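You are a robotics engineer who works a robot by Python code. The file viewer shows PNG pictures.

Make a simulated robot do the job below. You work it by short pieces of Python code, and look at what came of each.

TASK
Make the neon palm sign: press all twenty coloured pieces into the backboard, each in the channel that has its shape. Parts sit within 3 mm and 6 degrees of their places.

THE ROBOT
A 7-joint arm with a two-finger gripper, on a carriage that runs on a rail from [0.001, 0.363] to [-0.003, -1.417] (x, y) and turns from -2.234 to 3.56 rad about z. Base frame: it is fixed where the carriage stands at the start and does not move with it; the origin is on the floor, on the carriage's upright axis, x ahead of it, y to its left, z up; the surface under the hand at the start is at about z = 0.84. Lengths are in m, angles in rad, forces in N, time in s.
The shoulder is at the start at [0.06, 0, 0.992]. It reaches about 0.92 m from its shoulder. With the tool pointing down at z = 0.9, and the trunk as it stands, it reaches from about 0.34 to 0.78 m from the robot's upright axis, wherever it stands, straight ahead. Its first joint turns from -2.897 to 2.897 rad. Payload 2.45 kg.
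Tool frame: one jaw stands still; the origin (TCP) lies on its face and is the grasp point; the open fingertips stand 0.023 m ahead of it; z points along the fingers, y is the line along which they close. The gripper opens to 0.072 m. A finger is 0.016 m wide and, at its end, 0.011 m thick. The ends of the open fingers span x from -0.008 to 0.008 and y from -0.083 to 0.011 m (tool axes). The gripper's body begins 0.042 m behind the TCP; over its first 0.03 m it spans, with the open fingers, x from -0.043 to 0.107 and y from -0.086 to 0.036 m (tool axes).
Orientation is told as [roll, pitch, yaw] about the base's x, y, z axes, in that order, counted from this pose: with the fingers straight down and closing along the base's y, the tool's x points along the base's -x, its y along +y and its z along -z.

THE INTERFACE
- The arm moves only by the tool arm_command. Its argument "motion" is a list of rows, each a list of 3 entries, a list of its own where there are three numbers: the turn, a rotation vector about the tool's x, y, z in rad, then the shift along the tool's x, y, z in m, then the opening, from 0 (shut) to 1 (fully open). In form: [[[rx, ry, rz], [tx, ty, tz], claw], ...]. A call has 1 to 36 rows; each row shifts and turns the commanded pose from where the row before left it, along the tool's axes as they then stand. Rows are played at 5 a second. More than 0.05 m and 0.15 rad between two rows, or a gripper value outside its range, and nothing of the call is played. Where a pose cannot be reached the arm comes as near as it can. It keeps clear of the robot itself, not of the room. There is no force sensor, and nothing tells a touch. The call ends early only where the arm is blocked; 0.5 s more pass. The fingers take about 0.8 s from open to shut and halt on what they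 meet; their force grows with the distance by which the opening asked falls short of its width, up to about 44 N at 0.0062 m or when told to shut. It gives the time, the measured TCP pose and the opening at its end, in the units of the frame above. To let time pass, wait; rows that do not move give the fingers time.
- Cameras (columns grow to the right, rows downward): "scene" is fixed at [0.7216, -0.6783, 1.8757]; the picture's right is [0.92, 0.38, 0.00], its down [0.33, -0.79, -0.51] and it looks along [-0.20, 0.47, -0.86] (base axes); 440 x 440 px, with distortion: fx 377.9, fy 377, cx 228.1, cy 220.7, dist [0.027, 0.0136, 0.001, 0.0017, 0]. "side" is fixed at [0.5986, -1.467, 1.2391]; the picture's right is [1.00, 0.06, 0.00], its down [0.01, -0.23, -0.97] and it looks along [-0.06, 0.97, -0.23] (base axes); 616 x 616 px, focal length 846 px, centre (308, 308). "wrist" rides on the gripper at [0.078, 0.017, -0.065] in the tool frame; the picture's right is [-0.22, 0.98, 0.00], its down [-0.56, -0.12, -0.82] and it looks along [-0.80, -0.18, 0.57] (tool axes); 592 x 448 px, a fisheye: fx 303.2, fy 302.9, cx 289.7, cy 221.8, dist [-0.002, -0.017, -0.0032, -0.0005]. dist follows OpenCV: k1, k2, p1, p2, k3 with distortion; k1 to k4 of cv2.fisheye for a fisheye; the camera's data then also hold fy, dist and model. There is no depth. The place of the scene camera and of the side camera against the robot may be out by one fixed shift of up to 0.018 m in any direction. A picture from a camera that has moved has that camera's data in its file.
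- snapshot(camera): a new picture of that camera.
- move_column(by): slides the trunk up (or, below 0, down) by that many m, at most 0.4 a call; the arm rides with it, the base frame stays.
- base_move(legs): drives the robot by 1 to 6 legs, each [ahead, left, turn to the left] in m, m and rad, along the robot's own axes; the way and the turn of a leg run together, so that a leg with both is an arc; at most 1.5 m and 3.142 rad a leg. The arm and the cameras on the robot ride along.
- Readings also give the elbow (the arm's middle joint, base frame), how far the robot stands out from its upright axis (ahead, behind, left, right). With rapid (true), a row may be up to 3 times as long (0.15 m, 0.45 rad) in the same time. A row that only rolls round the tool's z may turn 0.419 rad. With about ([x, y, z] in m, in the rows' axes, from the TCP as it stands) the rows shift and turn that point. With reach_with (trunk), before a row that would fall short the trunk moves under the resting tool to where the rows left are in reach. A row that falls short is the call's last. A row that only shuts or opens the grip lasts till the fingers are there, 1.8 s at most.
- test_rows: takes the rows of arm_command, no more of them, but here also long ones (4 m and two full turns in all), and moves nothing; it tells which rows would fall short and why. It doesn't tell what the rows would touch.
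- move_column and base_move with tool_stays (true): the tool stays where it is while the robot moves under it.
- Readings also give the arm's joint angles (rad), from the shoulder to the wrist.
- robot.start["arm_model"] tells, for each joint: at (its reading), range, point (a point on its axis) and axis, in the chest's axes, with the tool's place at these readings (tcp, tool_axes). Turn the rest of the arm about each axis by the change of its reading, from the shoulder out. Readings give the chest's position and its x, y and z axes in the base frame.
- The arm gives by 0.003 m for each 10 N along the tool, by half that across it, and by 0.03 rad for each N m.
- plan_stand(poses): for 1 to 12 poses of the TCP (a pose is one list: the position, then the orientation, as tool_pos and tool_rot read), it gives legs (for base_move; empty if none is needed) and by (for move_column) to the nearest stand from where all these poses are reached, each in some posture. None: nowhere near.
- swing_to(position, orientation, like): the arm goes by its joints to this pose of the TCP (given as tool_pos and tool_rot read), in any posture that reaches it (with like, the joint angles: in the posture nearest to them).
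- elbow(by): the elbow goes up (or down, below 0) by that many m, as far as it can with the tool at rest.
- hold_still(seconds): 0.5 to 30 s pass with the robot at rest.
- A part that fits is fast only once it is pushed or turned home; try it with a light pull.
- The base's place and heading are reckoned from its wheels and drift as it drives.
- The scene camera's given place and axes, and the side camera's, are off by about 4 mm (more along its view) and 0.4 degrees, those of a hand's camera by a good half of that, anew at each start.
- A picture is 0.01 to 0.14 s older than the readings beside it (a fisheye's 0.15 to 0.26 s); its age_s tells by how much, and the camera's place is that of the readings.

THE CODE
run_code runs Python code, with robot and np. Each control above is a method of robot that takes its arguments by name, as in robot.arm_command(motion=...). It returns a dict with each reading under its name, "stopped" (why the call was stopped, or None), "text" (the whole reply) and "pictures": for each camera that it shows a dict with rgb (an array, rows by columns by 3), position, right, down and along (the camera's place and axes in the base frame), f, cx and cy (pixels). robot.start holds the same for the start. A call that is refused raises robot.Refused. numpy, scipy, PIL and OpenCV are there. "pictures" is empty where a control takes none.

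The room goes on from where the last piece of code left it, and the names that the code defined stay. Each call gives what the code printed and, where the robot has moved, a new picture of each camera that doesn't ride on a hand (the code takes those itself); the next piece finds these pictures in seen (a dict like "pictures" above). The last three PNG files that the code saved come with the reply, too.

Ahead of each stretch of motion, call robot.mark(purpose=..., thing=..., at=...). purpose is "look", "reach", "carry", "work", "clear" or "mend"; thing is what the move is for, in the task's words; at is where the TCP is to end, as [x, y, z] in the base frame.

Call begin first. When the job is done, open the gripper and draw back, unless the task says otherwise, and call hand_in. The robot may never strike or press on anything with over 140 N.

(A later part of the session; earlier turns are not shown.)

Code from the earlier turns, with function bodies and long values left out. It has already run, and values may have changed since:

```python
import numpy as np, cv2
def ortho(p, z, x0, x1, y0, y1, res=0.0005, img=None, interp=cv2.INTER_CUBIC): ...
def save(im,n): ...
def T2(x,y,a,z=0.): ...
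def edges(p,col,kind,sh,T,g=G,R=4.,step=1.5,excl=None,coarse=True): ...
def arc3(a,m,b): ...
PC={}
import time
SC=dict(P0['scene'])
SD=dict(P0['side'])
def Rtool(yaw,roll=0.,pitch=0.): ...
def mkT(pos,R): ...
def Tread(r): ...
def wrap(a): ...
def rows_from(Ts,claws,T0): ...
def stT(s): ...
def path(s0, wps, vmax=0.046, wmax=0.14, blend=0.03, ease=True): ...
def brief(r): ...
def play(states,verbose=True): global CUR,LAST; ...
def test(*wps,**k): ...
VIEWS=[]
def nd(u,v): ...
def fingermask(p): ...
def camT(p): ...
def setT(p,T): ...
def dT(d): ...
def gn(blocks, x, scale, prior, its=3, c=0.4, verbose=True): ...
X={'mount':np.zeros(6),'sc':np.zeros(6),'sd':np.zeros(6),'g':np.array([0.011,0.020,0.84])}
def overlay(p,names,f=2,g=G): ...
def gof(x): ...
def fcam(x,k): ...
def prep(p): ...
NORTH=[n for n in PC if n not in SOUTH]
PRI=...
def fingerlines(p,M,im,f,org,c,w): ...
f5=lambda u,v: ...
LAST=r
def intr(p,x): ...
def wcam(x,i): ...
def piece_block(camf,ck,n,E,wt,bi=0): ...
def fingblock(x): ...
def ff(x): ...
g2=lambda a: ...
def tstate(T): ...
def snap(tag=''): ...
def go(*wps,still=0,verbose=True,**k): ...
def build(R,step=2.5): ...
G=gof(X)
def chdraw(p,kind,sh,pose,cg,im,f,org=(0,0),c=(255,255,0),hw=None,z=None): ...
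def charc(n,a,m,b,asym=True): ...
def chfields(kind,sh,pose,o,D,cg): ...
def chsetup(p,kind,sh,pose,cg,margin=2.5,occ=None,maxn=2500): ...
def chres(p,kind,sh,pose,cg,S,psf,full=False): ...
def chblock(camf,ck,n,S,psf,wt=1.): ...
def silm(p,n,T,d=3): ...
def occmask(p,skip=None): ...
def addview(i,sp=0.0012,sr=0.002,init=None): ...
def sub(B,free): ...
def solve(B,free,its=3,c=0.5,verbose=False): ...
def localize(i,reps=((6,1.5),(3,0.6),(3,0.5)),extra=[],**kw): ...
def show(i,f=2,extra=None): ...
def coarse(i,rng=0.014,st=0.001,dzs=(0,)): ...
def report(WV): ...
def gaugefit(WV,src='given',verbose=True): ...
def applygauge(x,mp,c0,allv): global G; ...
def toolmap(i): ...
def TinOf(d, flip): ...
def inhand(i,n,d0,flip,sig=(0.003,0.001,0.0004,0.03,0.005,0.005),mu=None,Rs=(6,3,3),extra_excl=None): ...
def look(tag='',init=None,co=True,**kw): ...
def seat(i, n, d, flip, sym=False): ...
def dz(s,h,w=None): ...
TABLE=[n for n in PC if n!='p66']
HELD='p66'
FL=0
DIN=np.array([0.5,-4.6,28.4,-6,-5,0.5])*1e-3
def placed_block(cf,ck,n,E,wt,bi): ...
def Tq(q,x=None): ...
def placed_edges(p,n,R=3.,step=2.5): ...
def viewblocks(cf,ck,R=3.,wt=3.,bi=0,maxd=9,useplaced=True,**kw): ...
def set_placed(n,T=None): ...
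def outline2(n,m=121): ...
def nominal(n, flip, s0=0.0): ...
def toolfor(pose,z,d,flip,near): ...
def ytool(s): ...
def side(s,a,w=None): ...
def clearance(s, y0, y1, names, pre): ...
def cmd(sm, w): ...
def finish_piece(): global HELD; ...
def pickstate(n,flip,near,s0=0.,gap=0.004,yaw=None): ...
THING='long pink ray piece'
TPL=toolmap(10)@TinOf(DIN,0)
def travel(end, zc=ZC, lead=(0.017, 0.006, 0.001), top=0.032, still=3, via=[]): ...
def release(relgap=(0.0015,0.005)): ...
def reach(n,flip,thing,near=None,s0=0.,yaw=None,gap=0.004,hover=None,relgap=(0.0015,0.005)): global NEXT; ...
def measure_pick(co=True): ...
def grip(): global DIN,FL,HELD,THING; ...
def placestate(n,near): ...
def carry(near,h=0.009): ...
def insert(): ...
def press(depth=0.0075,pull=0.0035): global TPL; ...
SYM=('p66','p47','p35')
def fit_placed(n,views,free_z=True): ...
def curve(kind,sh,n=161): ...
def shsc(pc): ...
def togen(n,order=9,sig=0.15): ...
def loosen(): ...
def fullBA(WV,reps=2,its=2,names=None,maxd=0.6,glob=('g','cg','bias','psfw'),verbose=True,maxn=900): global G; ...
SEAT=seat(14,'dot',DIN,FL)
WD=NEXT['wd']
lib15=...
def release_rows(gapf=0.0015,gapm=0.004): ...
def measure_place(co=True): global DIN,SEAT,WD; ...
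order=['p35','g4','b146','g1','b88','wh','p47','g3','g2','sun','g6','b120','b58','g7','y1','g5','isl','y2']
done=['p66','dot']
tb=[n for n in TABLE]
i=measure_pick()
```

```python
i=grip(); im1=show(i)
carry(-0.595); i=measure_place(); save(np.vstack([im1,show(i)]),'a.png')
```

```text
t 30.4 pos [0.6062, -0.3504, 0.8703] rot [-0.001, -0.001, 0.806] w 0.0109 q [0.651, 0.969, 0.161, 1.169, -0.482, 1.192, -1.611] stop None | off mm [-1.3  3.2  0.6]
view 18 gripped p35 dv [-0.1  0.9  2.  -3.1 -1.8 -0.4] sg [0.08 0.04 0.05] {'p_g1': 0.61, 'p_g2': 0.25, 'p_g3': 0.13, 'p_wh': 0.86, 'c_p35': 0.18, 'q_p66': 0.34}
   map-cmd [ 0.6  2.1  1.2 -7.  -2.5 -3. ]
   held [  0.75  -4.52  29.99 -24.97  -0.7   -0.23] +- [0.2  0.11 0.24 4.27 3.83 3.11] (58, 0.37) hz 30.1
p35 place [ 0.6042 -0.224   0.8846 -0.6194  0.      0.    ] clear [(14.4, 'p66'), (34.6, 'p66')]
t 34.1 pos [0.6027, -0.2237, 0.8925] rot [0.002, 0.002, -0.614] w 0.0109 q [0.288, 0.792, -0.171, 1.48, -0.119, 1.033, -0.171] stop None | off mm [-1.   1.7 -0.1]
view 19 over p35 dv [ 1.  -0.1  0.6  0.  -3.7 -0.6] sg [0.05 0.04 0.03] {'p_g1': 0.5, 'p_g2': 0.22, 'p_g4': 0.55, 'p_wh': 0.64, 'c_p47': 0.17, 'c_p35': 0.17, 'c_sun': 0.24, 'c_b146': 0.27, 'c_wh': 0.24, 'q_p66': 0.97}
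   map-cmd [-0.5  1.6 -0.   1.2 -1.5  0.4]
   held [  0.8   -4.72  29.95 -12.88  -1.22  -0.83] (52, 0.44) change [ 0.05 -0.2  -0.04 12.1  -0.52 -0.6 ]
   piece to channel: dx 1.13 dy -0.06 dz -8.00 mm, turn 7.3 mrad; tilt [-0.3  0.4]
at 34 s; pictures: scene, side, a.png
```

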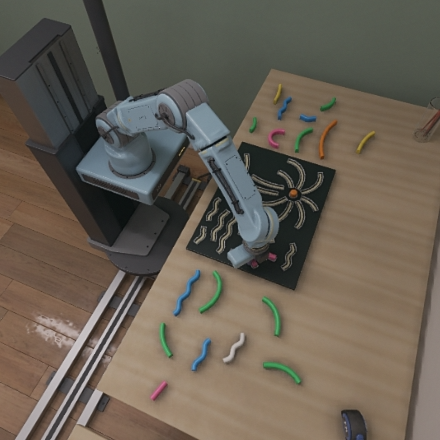

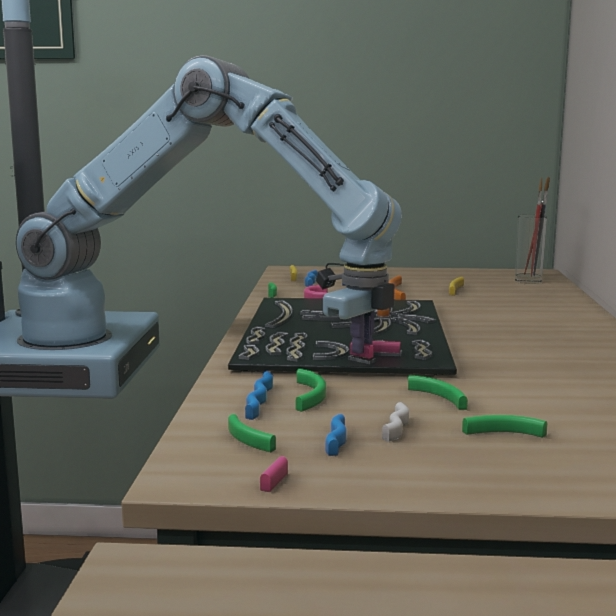

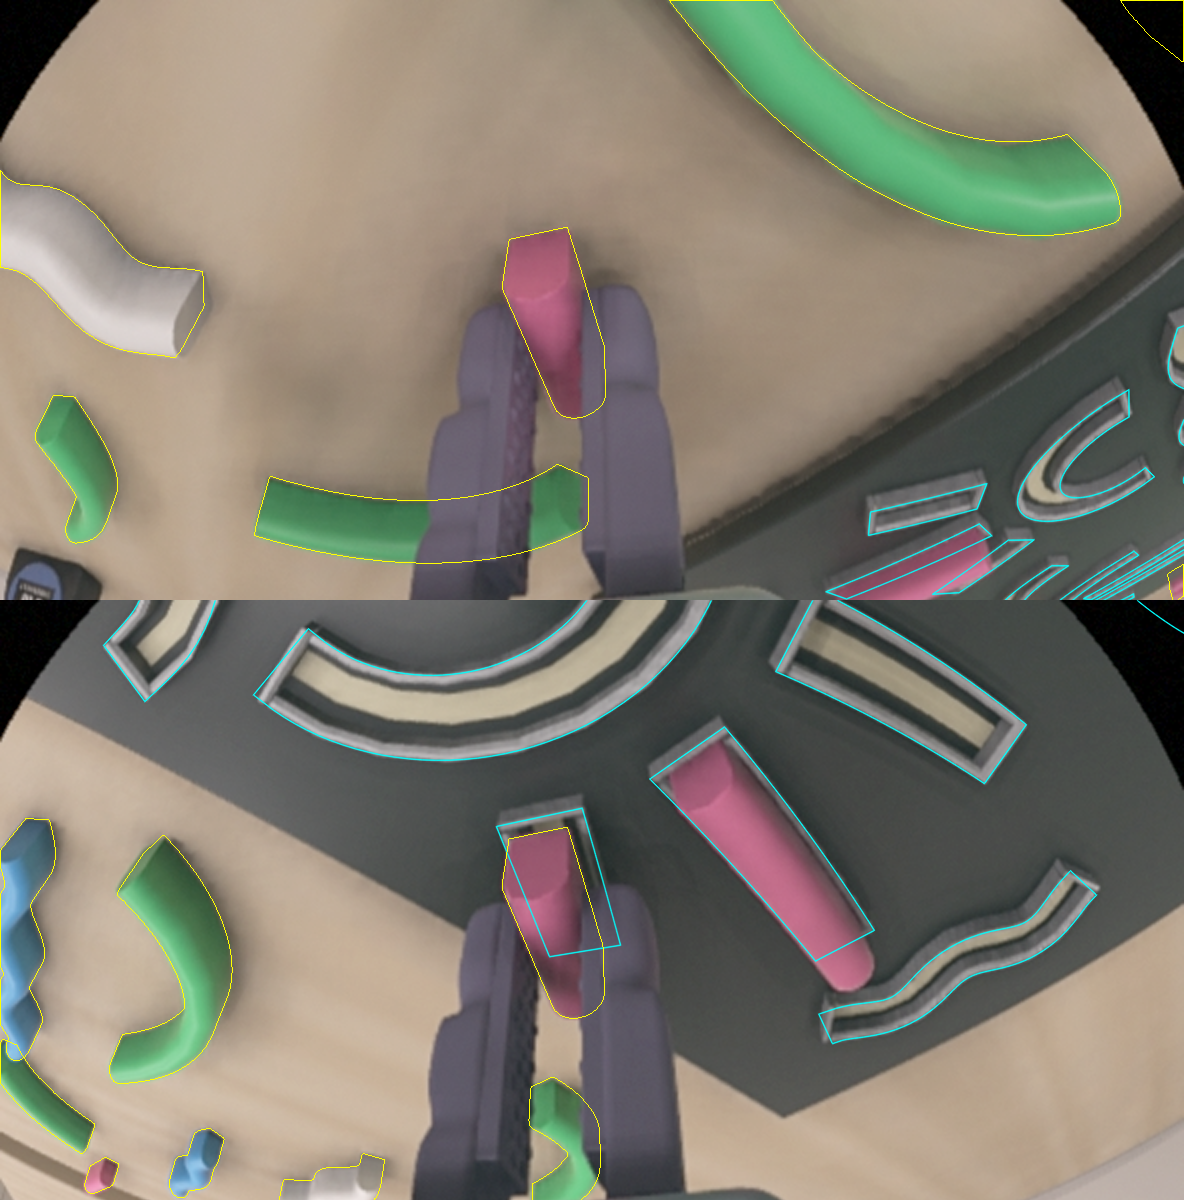

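```python
lib16=r'''
def push(depth=0.0075,pull=0.0035):
    global TPL
    S=SEAT; robot.mark(purpose='work',thing=THING,at=S[:3].tolist())
    play([dz(S,h) for h in (0.0065,0.003,-0.001,-0.005,-depth,-depth,0,pull,pull,pull)])
    i=look('pull '+HELD,co=False); seat(i,HELD,DIN,FL,sym=HELD in SYM); TPL=toolmap(i)@TinOf(DIN,FL)
    up_=TPL[2,3]-X['cg'][0]; print('   FAST' if up_<0.0013 else '   NOT FAST?',round(up_*1000,2)); return i,up_<0.0013
'''
open('lib16.py','w').write(lib16); exec(lib16)
i,ok=push(); save(show(i),'a.png')
fit_placed('p66',[12,17,19,i])
```

```text
t 36.2 pos [0.603, -0.2246, 0.8854] rot [0.002, 0.002, -0.614] w 0.0109 q [0.288, 0.803, -0.169, 1.482, -0.112, 1.019, -0.166] stop None | off mm [-1.8  0.9 -2.7]
view 20 pull p35 dv [ 0.2 -0.8  1.1 -2.4 -1.1  0.5] sg [0.05 0.04 0.03] {'p_g1': 0.51, 'p_g2': 0.89, 'p_g4': 0.57, 'c_p47': 0.2, 'c_p35': 0.22, 'c_sun': 0.24, 'c_b146': 0.27, 'c_wh': 0.22, 'q_p66': 0.91}
   map-cmd [-0.9  2.  -2.7 -6.3 -1.8  1.9]
   piece to channel: dx 0.43 dy -0.44 dz -0.85 mm, turn 7.5 mrad; tilt [1.3 0.7]
   FAST 0.85
   seated p66 off [-0.19 -0.17 -6.36  0.87 -2.46  0.  ] +- [0.08 0.03 1.31 0.04 1.91] [(85, 0.3), (51, 0.22), (83, 0.32), (81, 0.24)]
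at 36 s; pictures: scene, side, a.png
```

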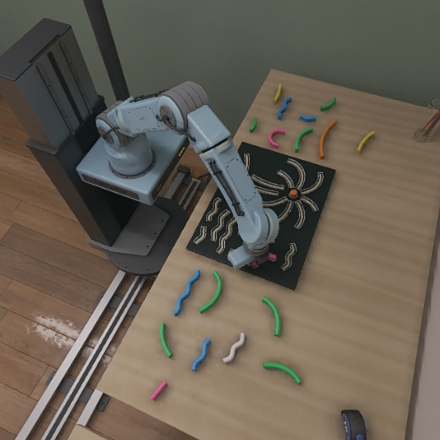

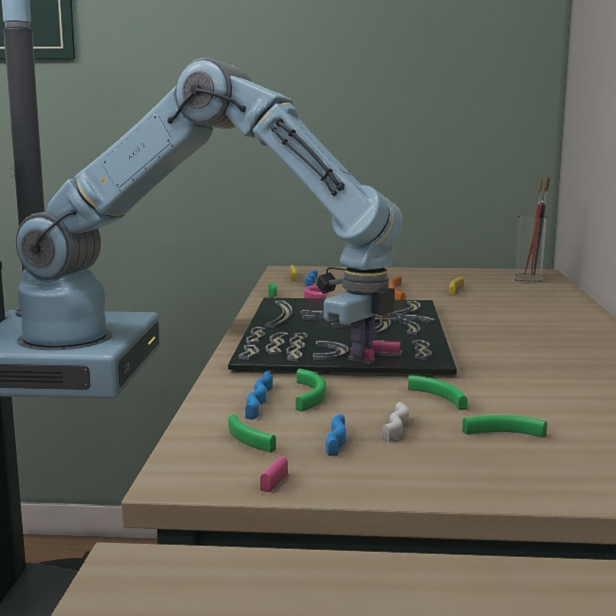

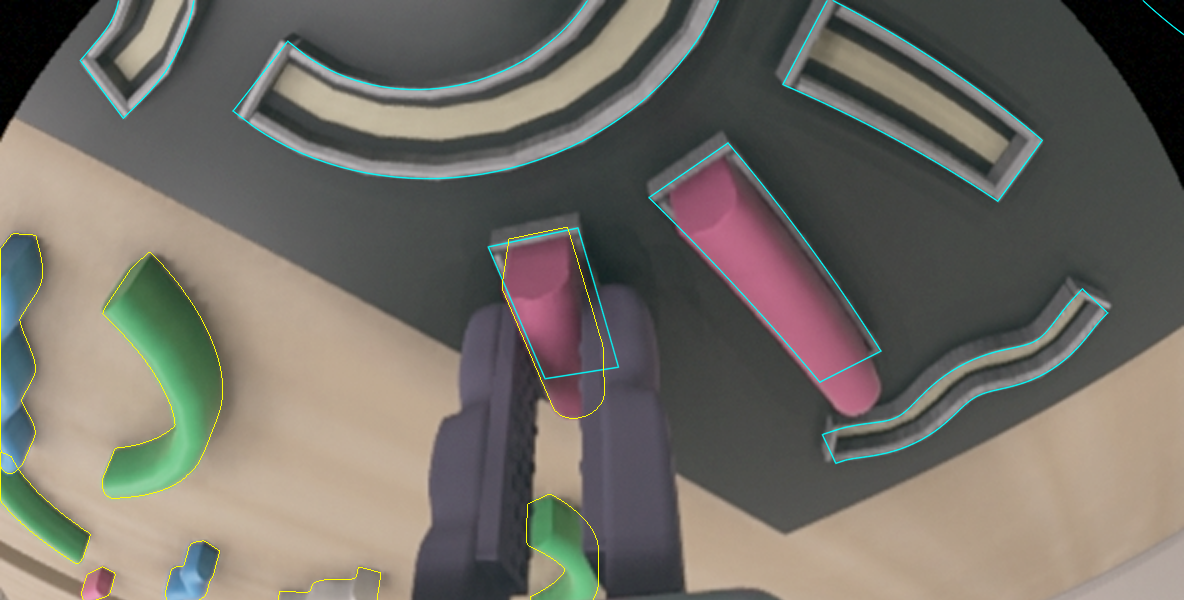

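```python
lib16=lib16.replace('0.0013','0.0016')+r'''
_sp=globals().get('_sp') or set_placed
def set_placed(n,T=None):
    _sp(n,T); X['q_'+n][3]=0.0008; PRI['q_'+n]=(X['q_'+n].copy(),np.array([4e-4,4e-4,0.008*(n!='dot'),3e-4,0,0]))
'''
open('lib16.py','w').write(lib16); exec(lib16)
X['q_dot'][3]=0.0003; PRI['q_dot'][1][3]=5e-4; X['q_p66'][4]=0; PRI['q_p66']=(X['q_p66'].copy(),PRI['q_p66'][1])
reach('g4',1,'green leaf piece (90 mm)')
i=measure_pick(); save(show(i),'a.png')
```

```text
g4 pick [ 0.4679 -0.5198  0.8708 -0.8361  0.      0.    ] clear [(51.5, 'b146'), (68.4, 'b146')]
t 40.4 pos [0.4707, -0.5187, 0.8705] rot [0.001, 0.003, -0.837] w 0.0227 q [0.803, 1.004, -0.209, 1.096, -0.143, 1.251, -0.525] stop None | off mm [ 0.4 -0.2  0.7]
view 21 at g4 dv [ 0.5  1.1  1.6  1.2 -0.4  0.8] sg [0.06 0.04 0.1 ] {'p_p47': 0.35, 'p_g3': 0.21, 'p_g4': 0.59, 'p_b88': 0.22, 'p_wh': 0.67}
   map-cmd [ 1.7  0.5  1.1 -2.   1.6  4.8]
   in tool: map [ 1.3 -9.3 30.1 27.8  1.5 -4.8] seen [ 1.1 -9.2 29.9 23.3  1.4 -3.6] (154, 0.52) wanted [-0.  -5.  30.  29.9  0.   0. ]
   shift [-4.  -1.8  0.1  6.6  0.   0. ]
at 40 s; pictures: scene, side, a.png
```

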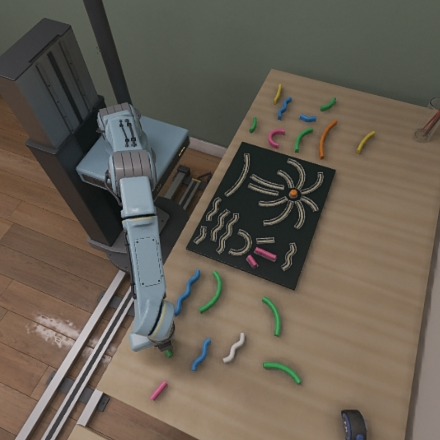

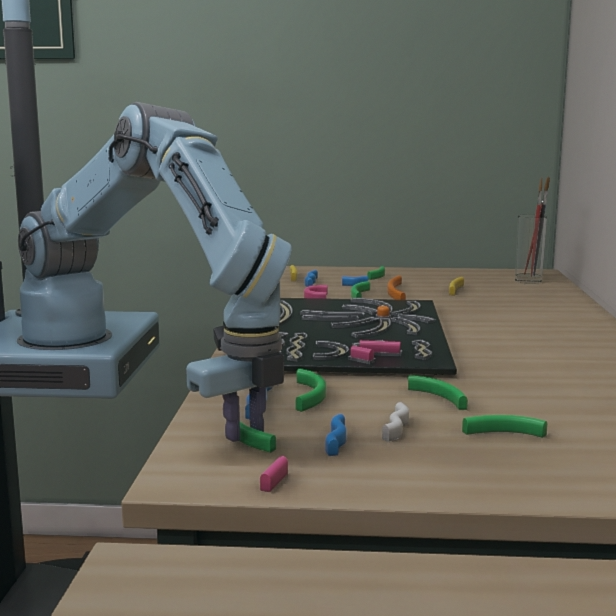

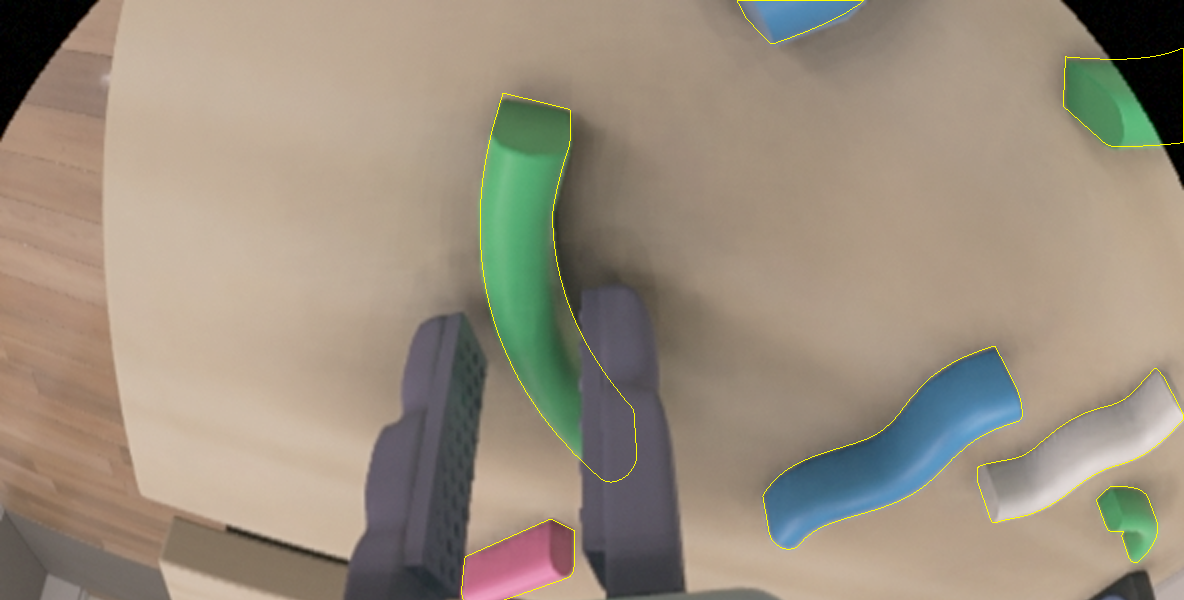

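```python
i=grip(); im1=show(i)
carry(0.62); i=measure_place(); save(np.vstack([im1,show(i)]),'a.png')
```

```text
t 41.1 pos [0.4667, -0.5203, 0.8698] rot [0.001, 0.002, -0.827] w 0.0113 q [0.81, 1.002, -0.206, 1.105, -0.143, 1.244, -0.539] stop None | off mm [-0.1 -0.5 -0. ]
view 22 gripped g4 dv [ 2.   0.1  1.7  2.2 -0.9 -0.6] sg [0.18 0.07 0.2 ] {'p_g3': 0.27, 'p_b88': 0.19, 'p_wh': 0.66}
   map-cmd [1.9 0.3 0.8 1.4 0.3 6.3]
   held [ 0.47 -5.6  29.45 36.35 -0.57  2.95] +- [0.13 0.12 0.25 2.64 3.5  3.28] (152, 0.58) hz 29.81
g4 place [ 0.5885 -0.004   0.884   0.6298  0.      0.    ] clear [(52.5, 'dot'), (56.3, 'dot')]
t 45.2 pos [0.5894, -0.0054, 0.8925] rot [0.004, -0.002, 0.625] w 0.0113 q [0.117, 0.674, 0.154, 1.728, -0.365, 0.874, -0.754] stop None | off mm [1.4 0.  0.5]
view 23 over g4 dv [ 0.8 -0.2 -0.1 -0.6 -1.6  0.2] sg [0.04 0.03 0.05] {'p_g5': 0.28, 'p_sun': 0.2, 'p_isl': 0.33, 'c_p47': 0.14, 'c_g1': 0.23, 'c_g2': 0.21, 'c_g3': 0.32, 'c_g4': 0.28, 'c_g5': 0.21, 'c_g6': 0.31, 'c_g7': 0.19, 'c_y1': 0.22, 'c_y2': 0.2, 'c_wh': 0.19}
   map-cmd [ 1.9  0.2  1.  -5.1  1.7 -4.1]
   held [ 0.51 -5.02 29.29 32.34 -1.17  4.1 ] (136, 0.68) change [ 0.04  0.58 -0.16 -4.01 -0.6   1.16]
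   piece to channel: dx -1.20 dy 0.78 dz -9.12 mm, turn 2.2 mrad; tilt [0.2 2.7]
at 45 s; pictures: scene, side, a.png
```

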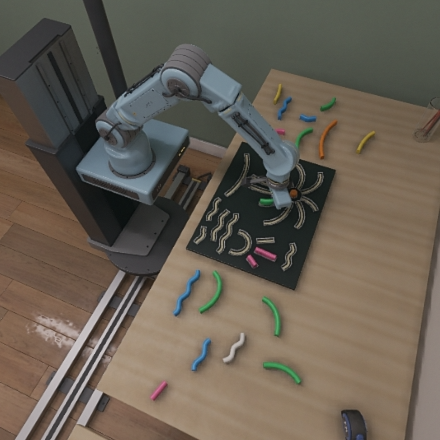

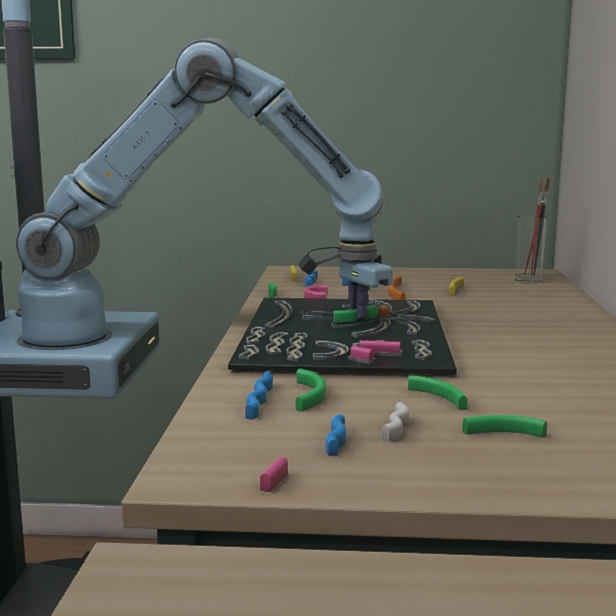

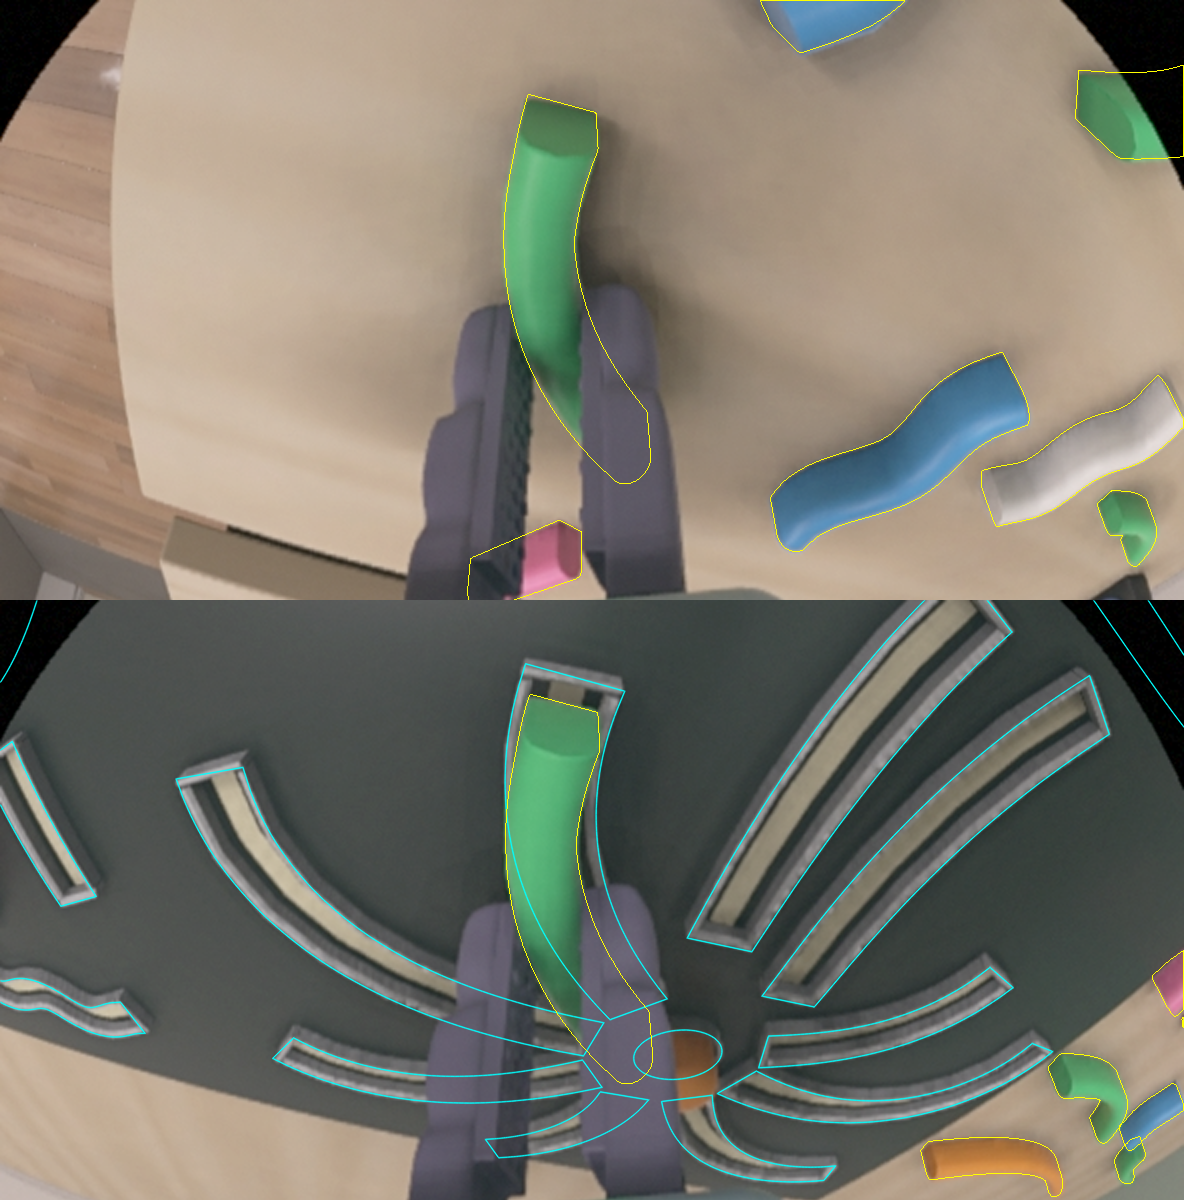

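```python
i,ok=push(); save(show(i),'a.png')
```

```text
t 47.3 pos [0.589, -0.0051, 0.8852] rot [-0.002, -0.003, 0.629] w 0.0113 q [0.112, 0.682, 0.148, 1.742, -0.363, 0.843, -0.738] stop None | off mm [ 2.3 -0.5 -1.2]
view 24 pull g4 dv [ 0.8 -0.4  1.  -7.3  2.2 -0.9] sg [0.05 0.03 0.06] {'p_g5': 0.57, 'p_sun': 0.62, 'p_isl': 0.65, 'c_p47': 0.2, 'c_g1': 0.25, 'c_g2': 0.19, 'c_g3': 0.32, 'c_g4': 0.4, 'c_g5': 0.26, 'c_g6': 0.32, 'c_g7': 0.27, 'c_y1': 0.51, 'c_y2': 0.42, 'c_wh': 0.23}
   map-cmd [ 2.  -0.9 -2.1 -1.9 -2.7 -7.8]
   piece to channel: dx -0.22 dy 1.09 dz -0.38 mm, turn -3.2 mrad; tilt [ 4.1 -1.5]
   FAST 0.38
at 47 s; pictures: scene, side, a.png
```

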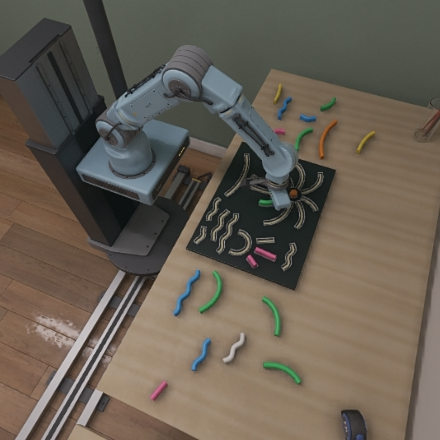

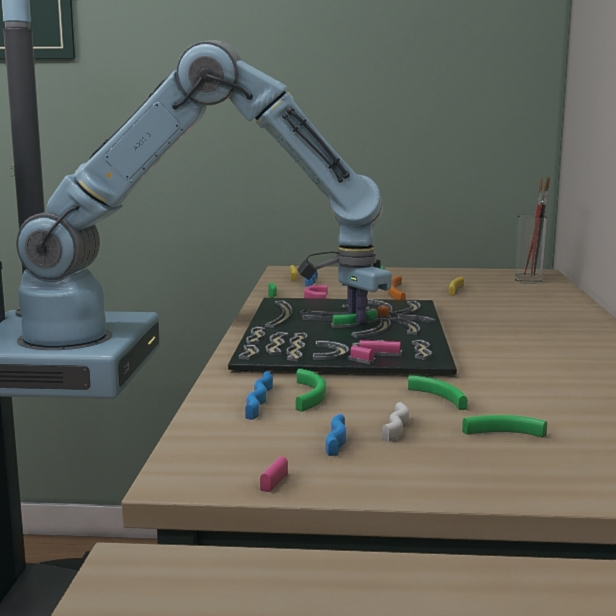

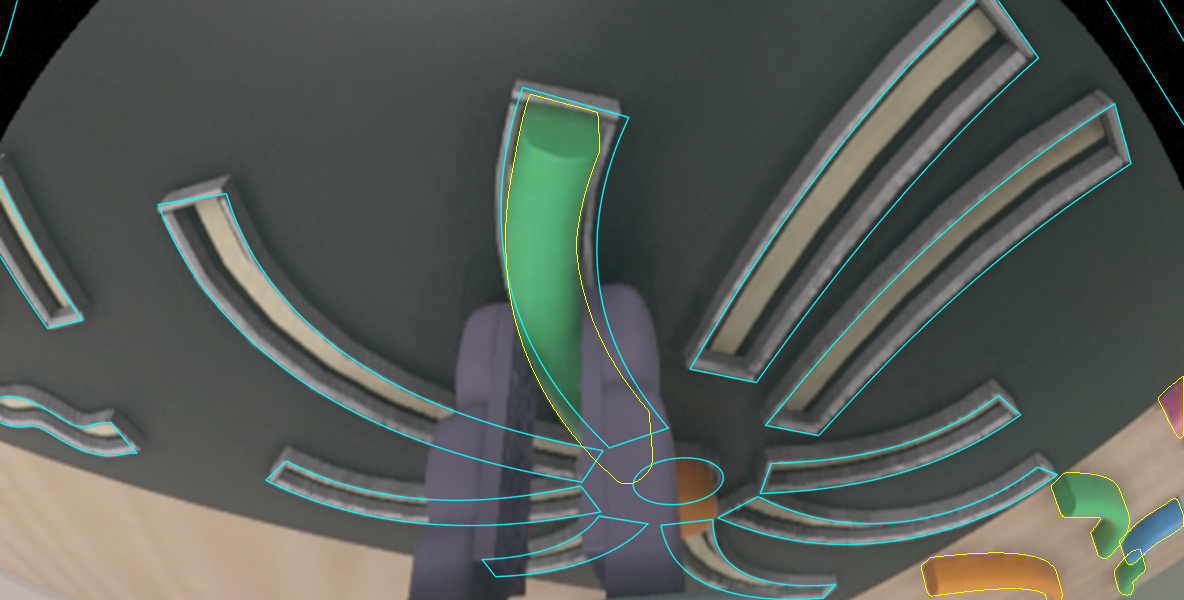

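```python
lib17=r'''
def localize(i,reps=None,extra=[],**kw):
    k='v%d'%i; keys=[k]+extra
    for j in range(9):
        R,c=((6,1.5),(4,0.8))[j] if j<2 else (3,0.5)
        B,tags=viewblocks(lambda x:wcam(x,i),keys,R=R,maxd=0.45,**kw); old=X['psfw'].copy(); x0=camT(wcam(X,i))
        if not B: return {k:np.ones(6)},{}
        if j==0: X['psfw'][:]=[1.3,0]
        sg,allr=solve(B,keys,its=4,c=c); X['psfw'][:]=old
        if j>=2 and np.abs(camT(wcam(X,i))-x0)[:3,3].max()<3e-5: break
    return sg,{t:round(float(np.sqrt(np.mean(r**2))),2) for t,r in zip(tags,allr)}
'''
open('lib17.py','w').write(lib17); exec(lib17)
t0=time.time()
for j in (23,24):
    print(localize(j)[1],(X['v%d'%j]*1000).round(1)); seat(j,'g4',DIN,FL)
print(time.time()-t0); TPL=toolmap(24)@TinOf(DIN,FL)
save(show(24),'a.png')
```

```text
{'p_g5': 0.34, 'p_sun': 0.19, 'p_isl': 0.29, 'c_p47': 0.14, 'c_g1': 0.23, 'c_g2': 0.21, 'c_g3': 0.31, 'c_g4': 0.28, 'c_g5': 0.22, 'c_g6': 0.31, 'c_g7': 0.19, 'c_y1': 0.22, 'c_y2': 0.2, 'c_wh': 0.19} [ 0.8 -0.2 -0.  -0.6 -1.5  0.2]
   piece to channel: dx -1.23 dy 0.78 dz -9.11 mm, turn 2.2 mrad; tilt [0.3 2.7]
{'p_g5': 0.39, 'p_isl': 0.31, 'c_p47': 0.15, 'c_g1': 0.25, 'c_g2': 0.16, 'c_g3': 0.33, 'c_g4': 0.28, 'c_g5': 0.23, 'c_g6': 0.32, 'c_g7': 0.2, 'c_y1': 0.23, 'c_y2': 0.18, 'c_wh': 0.2} [ 2.2  0.4  0.6 -3.6 -2.2 -0.5]
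   piece to channel: dx 0.29 dy 0.41 dz -0.88 mm, turn 0.7 mrad; tilt [ 0.  -3.1]
8.95070743560791
at 47 s; pictures: a.png
```

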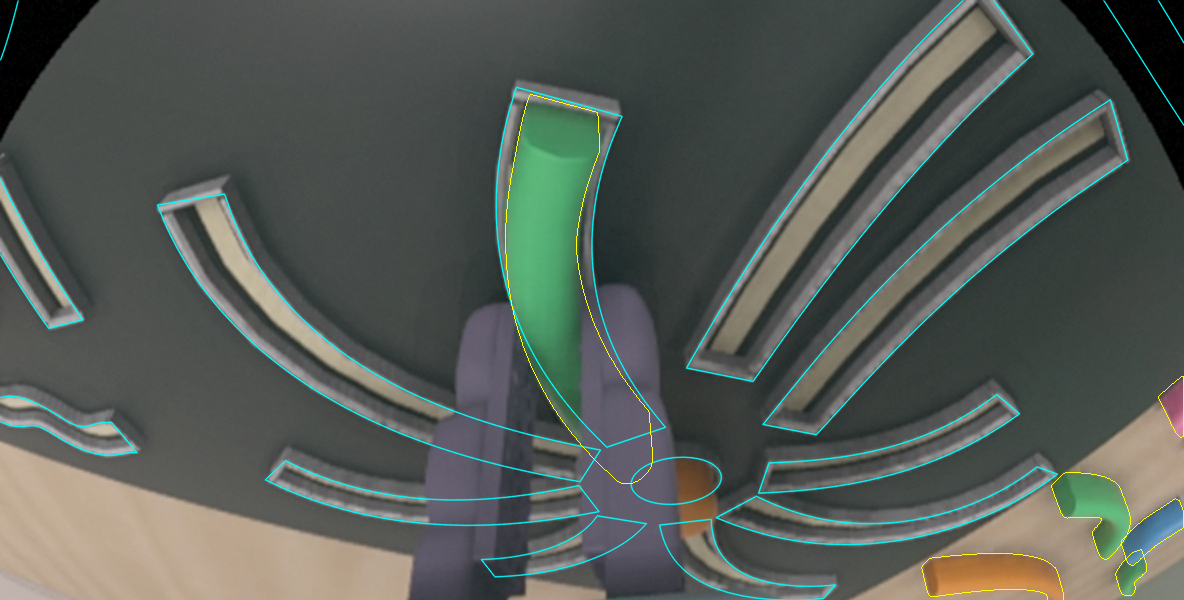

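```python
lib18=r'''
def fixedcam(name,pic,table,placed,excl=None):
    global SC,SD
    p=dict(pic); p['table']=list(table); p['placed']=list(placed); p['excl']=excl; prep(p); return p
def refit_table(names,WV,usesc=True):
    for R in (4,3,3):
        B=[]; tags=[]
        cams=[(wcam(X,i),2.,0,i) for i in WV]+([(fcam(X,'sc'),0.7,1,'sc')] if usesc else [])
        for p,wt,bi,tg in cams:
            ex=occmask(p)|(p['excl'] if p.get('excl') is not None else False)
            for n in names:
                if n not in p['table']: continue
                ex2=ex.copy()
                for m in p['table']:
                    if m!=n and np.linalg.norm(X['p_'+m][:2]-X['p_'+n][:2])<0.3 and tg!='sc' and np.linalg.norm(X['p_'+m][:2]-p['position'][:2])<np.linalg.norm(X['p_'+n][:2]-p['position'][:2]): ex2|=silm(p,m,T2(*X['p_'+m],G['zt']),2)
                E=edges(p,PC[n]['col'],PC[n]['kind'],X['s_'+n],T2(*X['p_'+n],G['zt']),G,R=R,step=1.2,excl=ex2)
                if len(E)>10: B.append(piece_block(lambda x,p=p:p,[],n,E,wt,bi)); tags.append((tg,n))
        sg,allr=solve(B,['p_'+n for n in names],its=3,c=0.5)
    return sg,[(t,round(float(np.sqrt(np.mean(r**2))),2)) for t,r in zip(tags,allr)]
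'''
open('lib18.py','w').write(lib18); exec(lib18)
X['bias'][1:]=[-0.25,-0.12]; SC['placed']=[]
for rep in range(2):
    B,tags=viewblocks(lambda x:fcam(x,'sc'),['sc'],wt=0.7,bi=1,psf='psfs'); B=[b for b,t in zip(B,tags) if not(t[:2]=='p_' and t[2:] in NORTH)]
    sg,allr=solve(B,['sc'],its=4)
print(X['sc'])
before={k:v.copy() for k,v in X.items()}
sg,q=refit_table(NORTH,[1,6,14,15,23,24]); print(q)
for n in NORTH: print(n,X['p_'+n].round(4),((X['p_'+n]-before['p_'+n])*1000).round(1),(sg['p_'+n]*1000).round(1))
for n,pl in (('b88',['b120','b58','b146']),('b146',['b120','b58']),('b120',['b58'])):
    for flip in (0,1):
        d,wd=nominal(n,flip); b_=toolfor(X['c_'+n],X['cg'][0],d,flip,0); print(n,flip,clearance(b_,0.0015,wd+0.004,pl,'c_'))
```

```text
[-0.0020201   0.01076506  0.0115276   0.00491017 -0.00478287 -0.00128472]
[((1, 'g5'), 0.23), ((1, 'g6'), 0.19), ((1, 'g7'), 0.24), ((1, 'sun'), 0.4), ((1, 'isl'), 0.23), ((1, 'y1'), 0.28), ((1, 'y2'), 0.25), ((1, 'b120'), 0.3), ((1, 'b58'), 0.32), ((6, 'g5'), 0.31), ((6, 'g7'), 0.18), ((6, 'sun'), 0.46), ((6, 'isl'), 0.24), ((6, 'y2'), 0.27), ((6, 'b120'), 0.2), ((6, 'b58'), 0.32), ((14, 'isl'), 0.15), ((14, 'y2'), 0.18), ((15, 'isl'), 0.16), ((15, 'y2'), 0.18), ((23, 'g5'), 0.3), ((23, 'g7'), 0.22), ((23, 'sun'), 0.16), ((23, 'isl'), 0.19), ((23, 'y2'), 0.3), ((23, 'b58'), 0.29), ((24, 'g5'), 0.3), ((24, 'g7'), 0.22), ((24, 'sun'), 0.66), ((24, 'isl'), 0.2), ((24, 'y2'), 0.3), ((24, 'b58'), 0.31), (('sc', 'g5'), 0.46), (('sc', 'g6'), 0.32), (('sc', 'g7'), 0.42), (('sc', 'sun'), 0.71), (('sc', 'isl'), 0.44), (('sc', 'y1'), 0.63), (('sc', 'y2'), 0.61), (('sc', 'b120'), 0.4), (('sc', 'b58'), 0.52)]
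g5 [ 0.5827  0.2991 -1.7368] [-0.  -0.6  2.7] [0.1 0.2 2.4]
g6 [0.412  0.2958 1.6951] [ 0.1 -1.3  6.2] [ 0.4  0.7 15.5]
g7 [0.6399 0.5018 1.1348] [ 0.2 -0.6  4.1] [0.3 0.5 9.4]
sun [ 0.4841  0.2733 -1.5808] [ 0.1  0.4 -6. ] [0.2 0.3 5. ]
isl [ 0.66    0.3319 -1.5667] [-0.4  0.2  6. ] [0.1 0.1 1.2]
y1 [0.44   0.4884 1.6769] [-0.1 -2.3 -3.1] [ 0.6  2.1 18.2]
y2 [ 0.7984  0.3665 -1.8566] [0.4 0.5 1. ] [0.1 0.2 2.2]
b120 [0.4821 0.4241 1.5328] [ 0.1 -0.8 -2.1] [0.3 1.7 8.8]
b58 [0.5849 0.4059 0.2435] [ 0.3 -0.3 11.6] [ 0.3  0.4 21.7]
b88 0 [(5.8, 'b120'), (28.6, 'b120')]
b88 1 [(30.7, 'b120'), (2.2, 'b120')]
b146 0 [(34.0, 'b120'), (5.0, 'b120')]
b146 1 [(8.8, 'b120'), (32.0, 'b120')]
b120 0 [(47.6, 'b58'), (23.3, 'b58')]
b120 1 [(25.9, 'b58'), (45.7, 'b58')]
at 47 s; pictures: none, as the robot has not moved
```

```python
OFF=np.array([0.001,0.0008,0.0008])
reach('b58',1,'small blue wave piece',hover=0.03)
i=measure_pick(); save(show(i),'a.png')
```

```text
b58 pick [0.5845 0.4077 0.8708 0.2373 0.     0.    ] clear [(52.2, 'g7'), (22.8, 'g5')]
t 51.4 pos [0.5821, 0.4113, 0.9011] rot [-0.001, 0.0, 0.239] w 0.0235 q [-0.649, 0.97, 0.04, 1.054, -0.405, 1.318, 0.08] stop None | off mm [-0.5  0.5  1.1]
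view 25 at b58 dv [ 4.7 -0.9 -1.2 -1.5 -0.4  0.5] sg [0.15 0.05 0.12] {'p_g5': 0.54, 'p_g7': 0.49, 'p_isl': 0.24, 'p_y2': 0.45, 'p_b58': 2.07}
   map-cmd [-1.9  3.3  1.4  0.4 -1.  -0.6]
   in tool: map [-2.1 -8.9 60.6 -5.8 -1.   0.6] seen [ 0.1 -9.7 60.4 55.7 -1.1  0.4] (85, 0.84) wanted [ 0.  -1.9 30.  -6.2  0.   0. ]
   shift [  1.9  -7.7 -30.4 -61.9   0.    0. ]
at 51 s; pictures: scene, side, a.png
```

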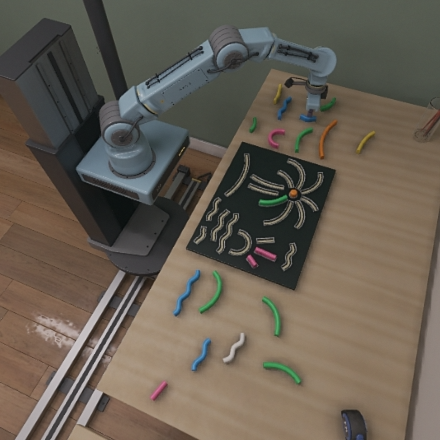

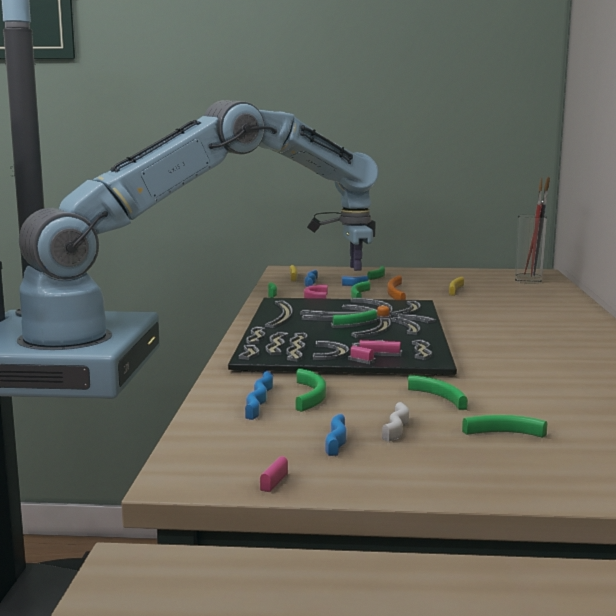

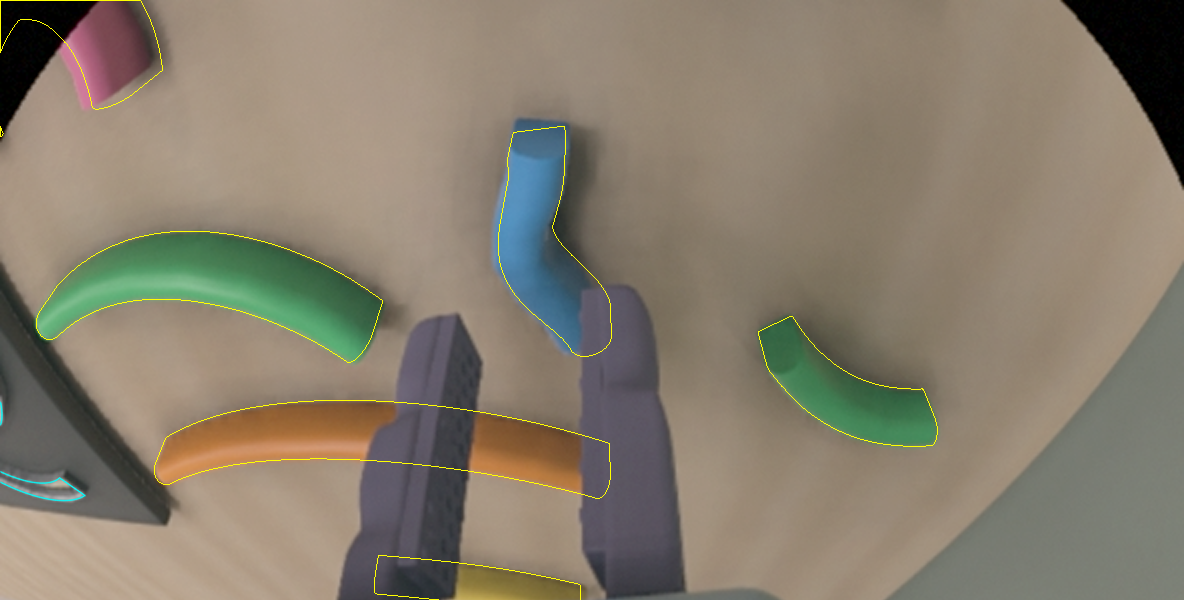

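```python
lib19=r'''
_curve2=globals().get('_curve2') or curve
def curve(kind,sh,n=161):
    if ':' not in kind: return _curve2(kind,sh,n)
    base,ns=kind.split(':')[:2]; ns=int(ns); c,th,s=_curve2(base,sh,241)
    if kind.endswith(':x'): j=np.linspace(0,240,ns+1); V=np.stack([np.interp(j,np.arange(241),c[:,k]) for k in (0,1)],1)
    else: sv=np.linspace(s[0],s[-1],ns+1); V=np.stack([np.interp(sv,s,c[:,k]) for k in (0,1)],1)
    d=np.diff(V,axis=0); a=np.unwrap(np.arctan2(d[:,1],d[:,0])); sv=np.r_[0,np.cumsum(np.linalg.norm(d,axis=1))]; sv-=sv[-1]/2
    s=np.linspace(sv[0],sv[-1],n); c=np.stack([np.interp(s,sv,V[:,k]) for k in (0,1)],1)
    th=a[0]+(np.diff(a)[None]*np.clip((s[:,None]-sv[None,1:-1])/0.004+0.5,0,1)).sum(1)
    return c,th,s
def shsc(pc): return np.array({'arc':[1e-3,0.5,0.5,0.5][:len(pc['sh'])],'wave':[1e-3,3e-4,1e-3,0.05],'dot':[1e-3],'gen':[1e-3]+[0.03]*(len(pc['sh'])-1)}[pc['kind'].split(':')[0]])
def refit_shape(n,WV,reps=3,maxd=0.42,tie=True):
    for rep in range(reps):
        B=[];tags=[]
        for i in WV:
            p=wcam(X,i); occ=occmask(p); ex=occ|p['excl']
            if n in p['table'] and np.linalg.norm(np.r_[X['p_'+n][:2],0.84]-p['position'])<maxd:
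                E=edges(p,PC[n]['col'],PC[n]['kind'],X['s_'+n],T2(*X['p_'+n],G['zt']),G,R=(6,4,3,3,3)[rep] if n!='wh' else 3,step=2.,excl=ex)
                if len(E)>10: B.append(piece_block(lambda x,p=p:p,[],n,E,3. if n!='wh' else 1.,0)); tags.append((i,'p'))
            v=p['position']-np.r_[X['c_'+n][:2],X['cg'][0]]
            if n not in p['placed'] and v[2]/np.linalg.norm(v)>0.36 and np.linalg.norm(v)<maxd:
                S=chsetup(p,PC[n]['kind'],X['s_'+n],X['c_'+n],X['cg'],margin=2,occ=occ,maxn=2500)
                if S: B.append(chblock(lambda x,p=p:p,[],n,S,'psfw',0.08*min(3,S['n0']/len(S['U'])))); tags.append((i,'c'))
        sg,allr=solve(B,['s_'+n,'p_'+n,'c_'+n],its=4,c=0.5)
    return {t:round(float(np.sqrt(np.mean(r**2))),3) for t,r in zip(tags,allr)}
'''
open('lib19.py','w').write(lib19); exec(lib19)
ims=[]
for j,z,bb in ((6,0.8565,(0.405,0.52,-0.25,-0.045)),(1,0.8565,(0.405,0.52,-0.25,-0.045))):
    ims.append(g2(ortho(wcam(X,j),z,*bb,res=0.00018)))
save(np.hstack(ims),'a.png')
def trykinds(n,kinds,WV):
    keep={k:X[k].copy() for k in ('s_'+n,'p_'+n,'c_'+n)}; k0=PC[n]['kind']; out={}
    for kd in kinds:
        for k in keep: X[k][:]=keep[k]
        PC[n]['kind']=kd; q=refit_shape(n,WV); out[kd]={k:X[k].copy() for k in keep}; print(n,kd,X['s_'+n].round(4),list(q.values()))
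    for k in keep: X[k][:]=keep[k]
    PC[n]['kind']=k0; print(list(q)); return out
o58=trykinds('b58',['wave','wave:4','wave:5','wave:6','wave:8'],[0,1,6,25])
o146=trykinds('b146',['wave','wave:10','wave:11','wave:12','wave:13','wave:14','wave:15','wave:16','wave:20'],[1,3,4,5,6])
```

```text
b58 wave [ 0.056   0.0048  0.059  -1.595 ] [0.176, 0.194, 0.25, 0.651]
b58 wave:4 [ 0.0558  0.0053  0.0561 -1.5903] [0.253, 0.22, 0.323, 0.799]
b58 wave:5 [ 0.0563  0.0052  0.0551 -1.5911] [0.253, 0.204, 0.287, 0.678]
b58 wave:6 [ 0.0561  0.0051  0.0559 -1.5741] [0.136, 0.144, 0.154, 0.461]
b58 wave:8 [ 0.0561  0.005   0.057  -1.5761] [0.15, 0.158, 0.169, 0.471]
[(0, 'c'), (1, 'c'), (6, 'c'), (25, 'p')]
b146 wave [ 0.1403  0.0045  0.0561 -1.5585] [0.17, 0.159, 0.321, 0.163, 0.243, 0.263, 0.165]
b146 wave:10 [ 0.1401  0.0058  0.0563 -1.5798] [0.455, 0.246, 0.675, 0.234, 0.611, 0.623, 0.344]
b146 wave:11 [ 0.1401  0.0054  0.0563 -1.5803] [0.333, 0.202, 0.505, 0.191, 0.496, 0.514, 0.253]
b146 wave:12 [ 0.1402  0.0053  0.0562 -1.5769] [0.27, 0.191, 0.484, 0.19, 0.458, 0.44, 0.237]
b146 wave:13 [ 0.1402  0.0052  0.0562 -1.5801] [0.248, 0.176, 0.413, 0.173, 0.413, 0.419, 0.201]
b146 wave:14 [ 0.1403  0.0051  0.0561 -1.5746] [0.224, 0.173, 0.429, 0.179, 0.398, 0.4, 0.207]
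b146 wave:15 [ 0.1402  0.005   0.0561 -1.5692] [0.124, 0.151, 0.138, 0.162, 0.206, 0.206, 0.149]
b146 wave:16 [ 0.14    0.0049  0.0562 -1.5667] [0.206, 0.169, 0.297, 0.174, 0.35, 0.356, 0.192]
b146 wave:20 [ 0.1402  0.0048  0.0561 -1.5618] [0.203, 0.171, 0.284, 0.17, 0.33, 0.333, 0.197]
[(1, 'p'), (1, 'c'), (3, 'p'), (3, 'c'), (4, 'p'), (5, 'p'), (6, 'c')]
at 51 s; pictures: a.png
```

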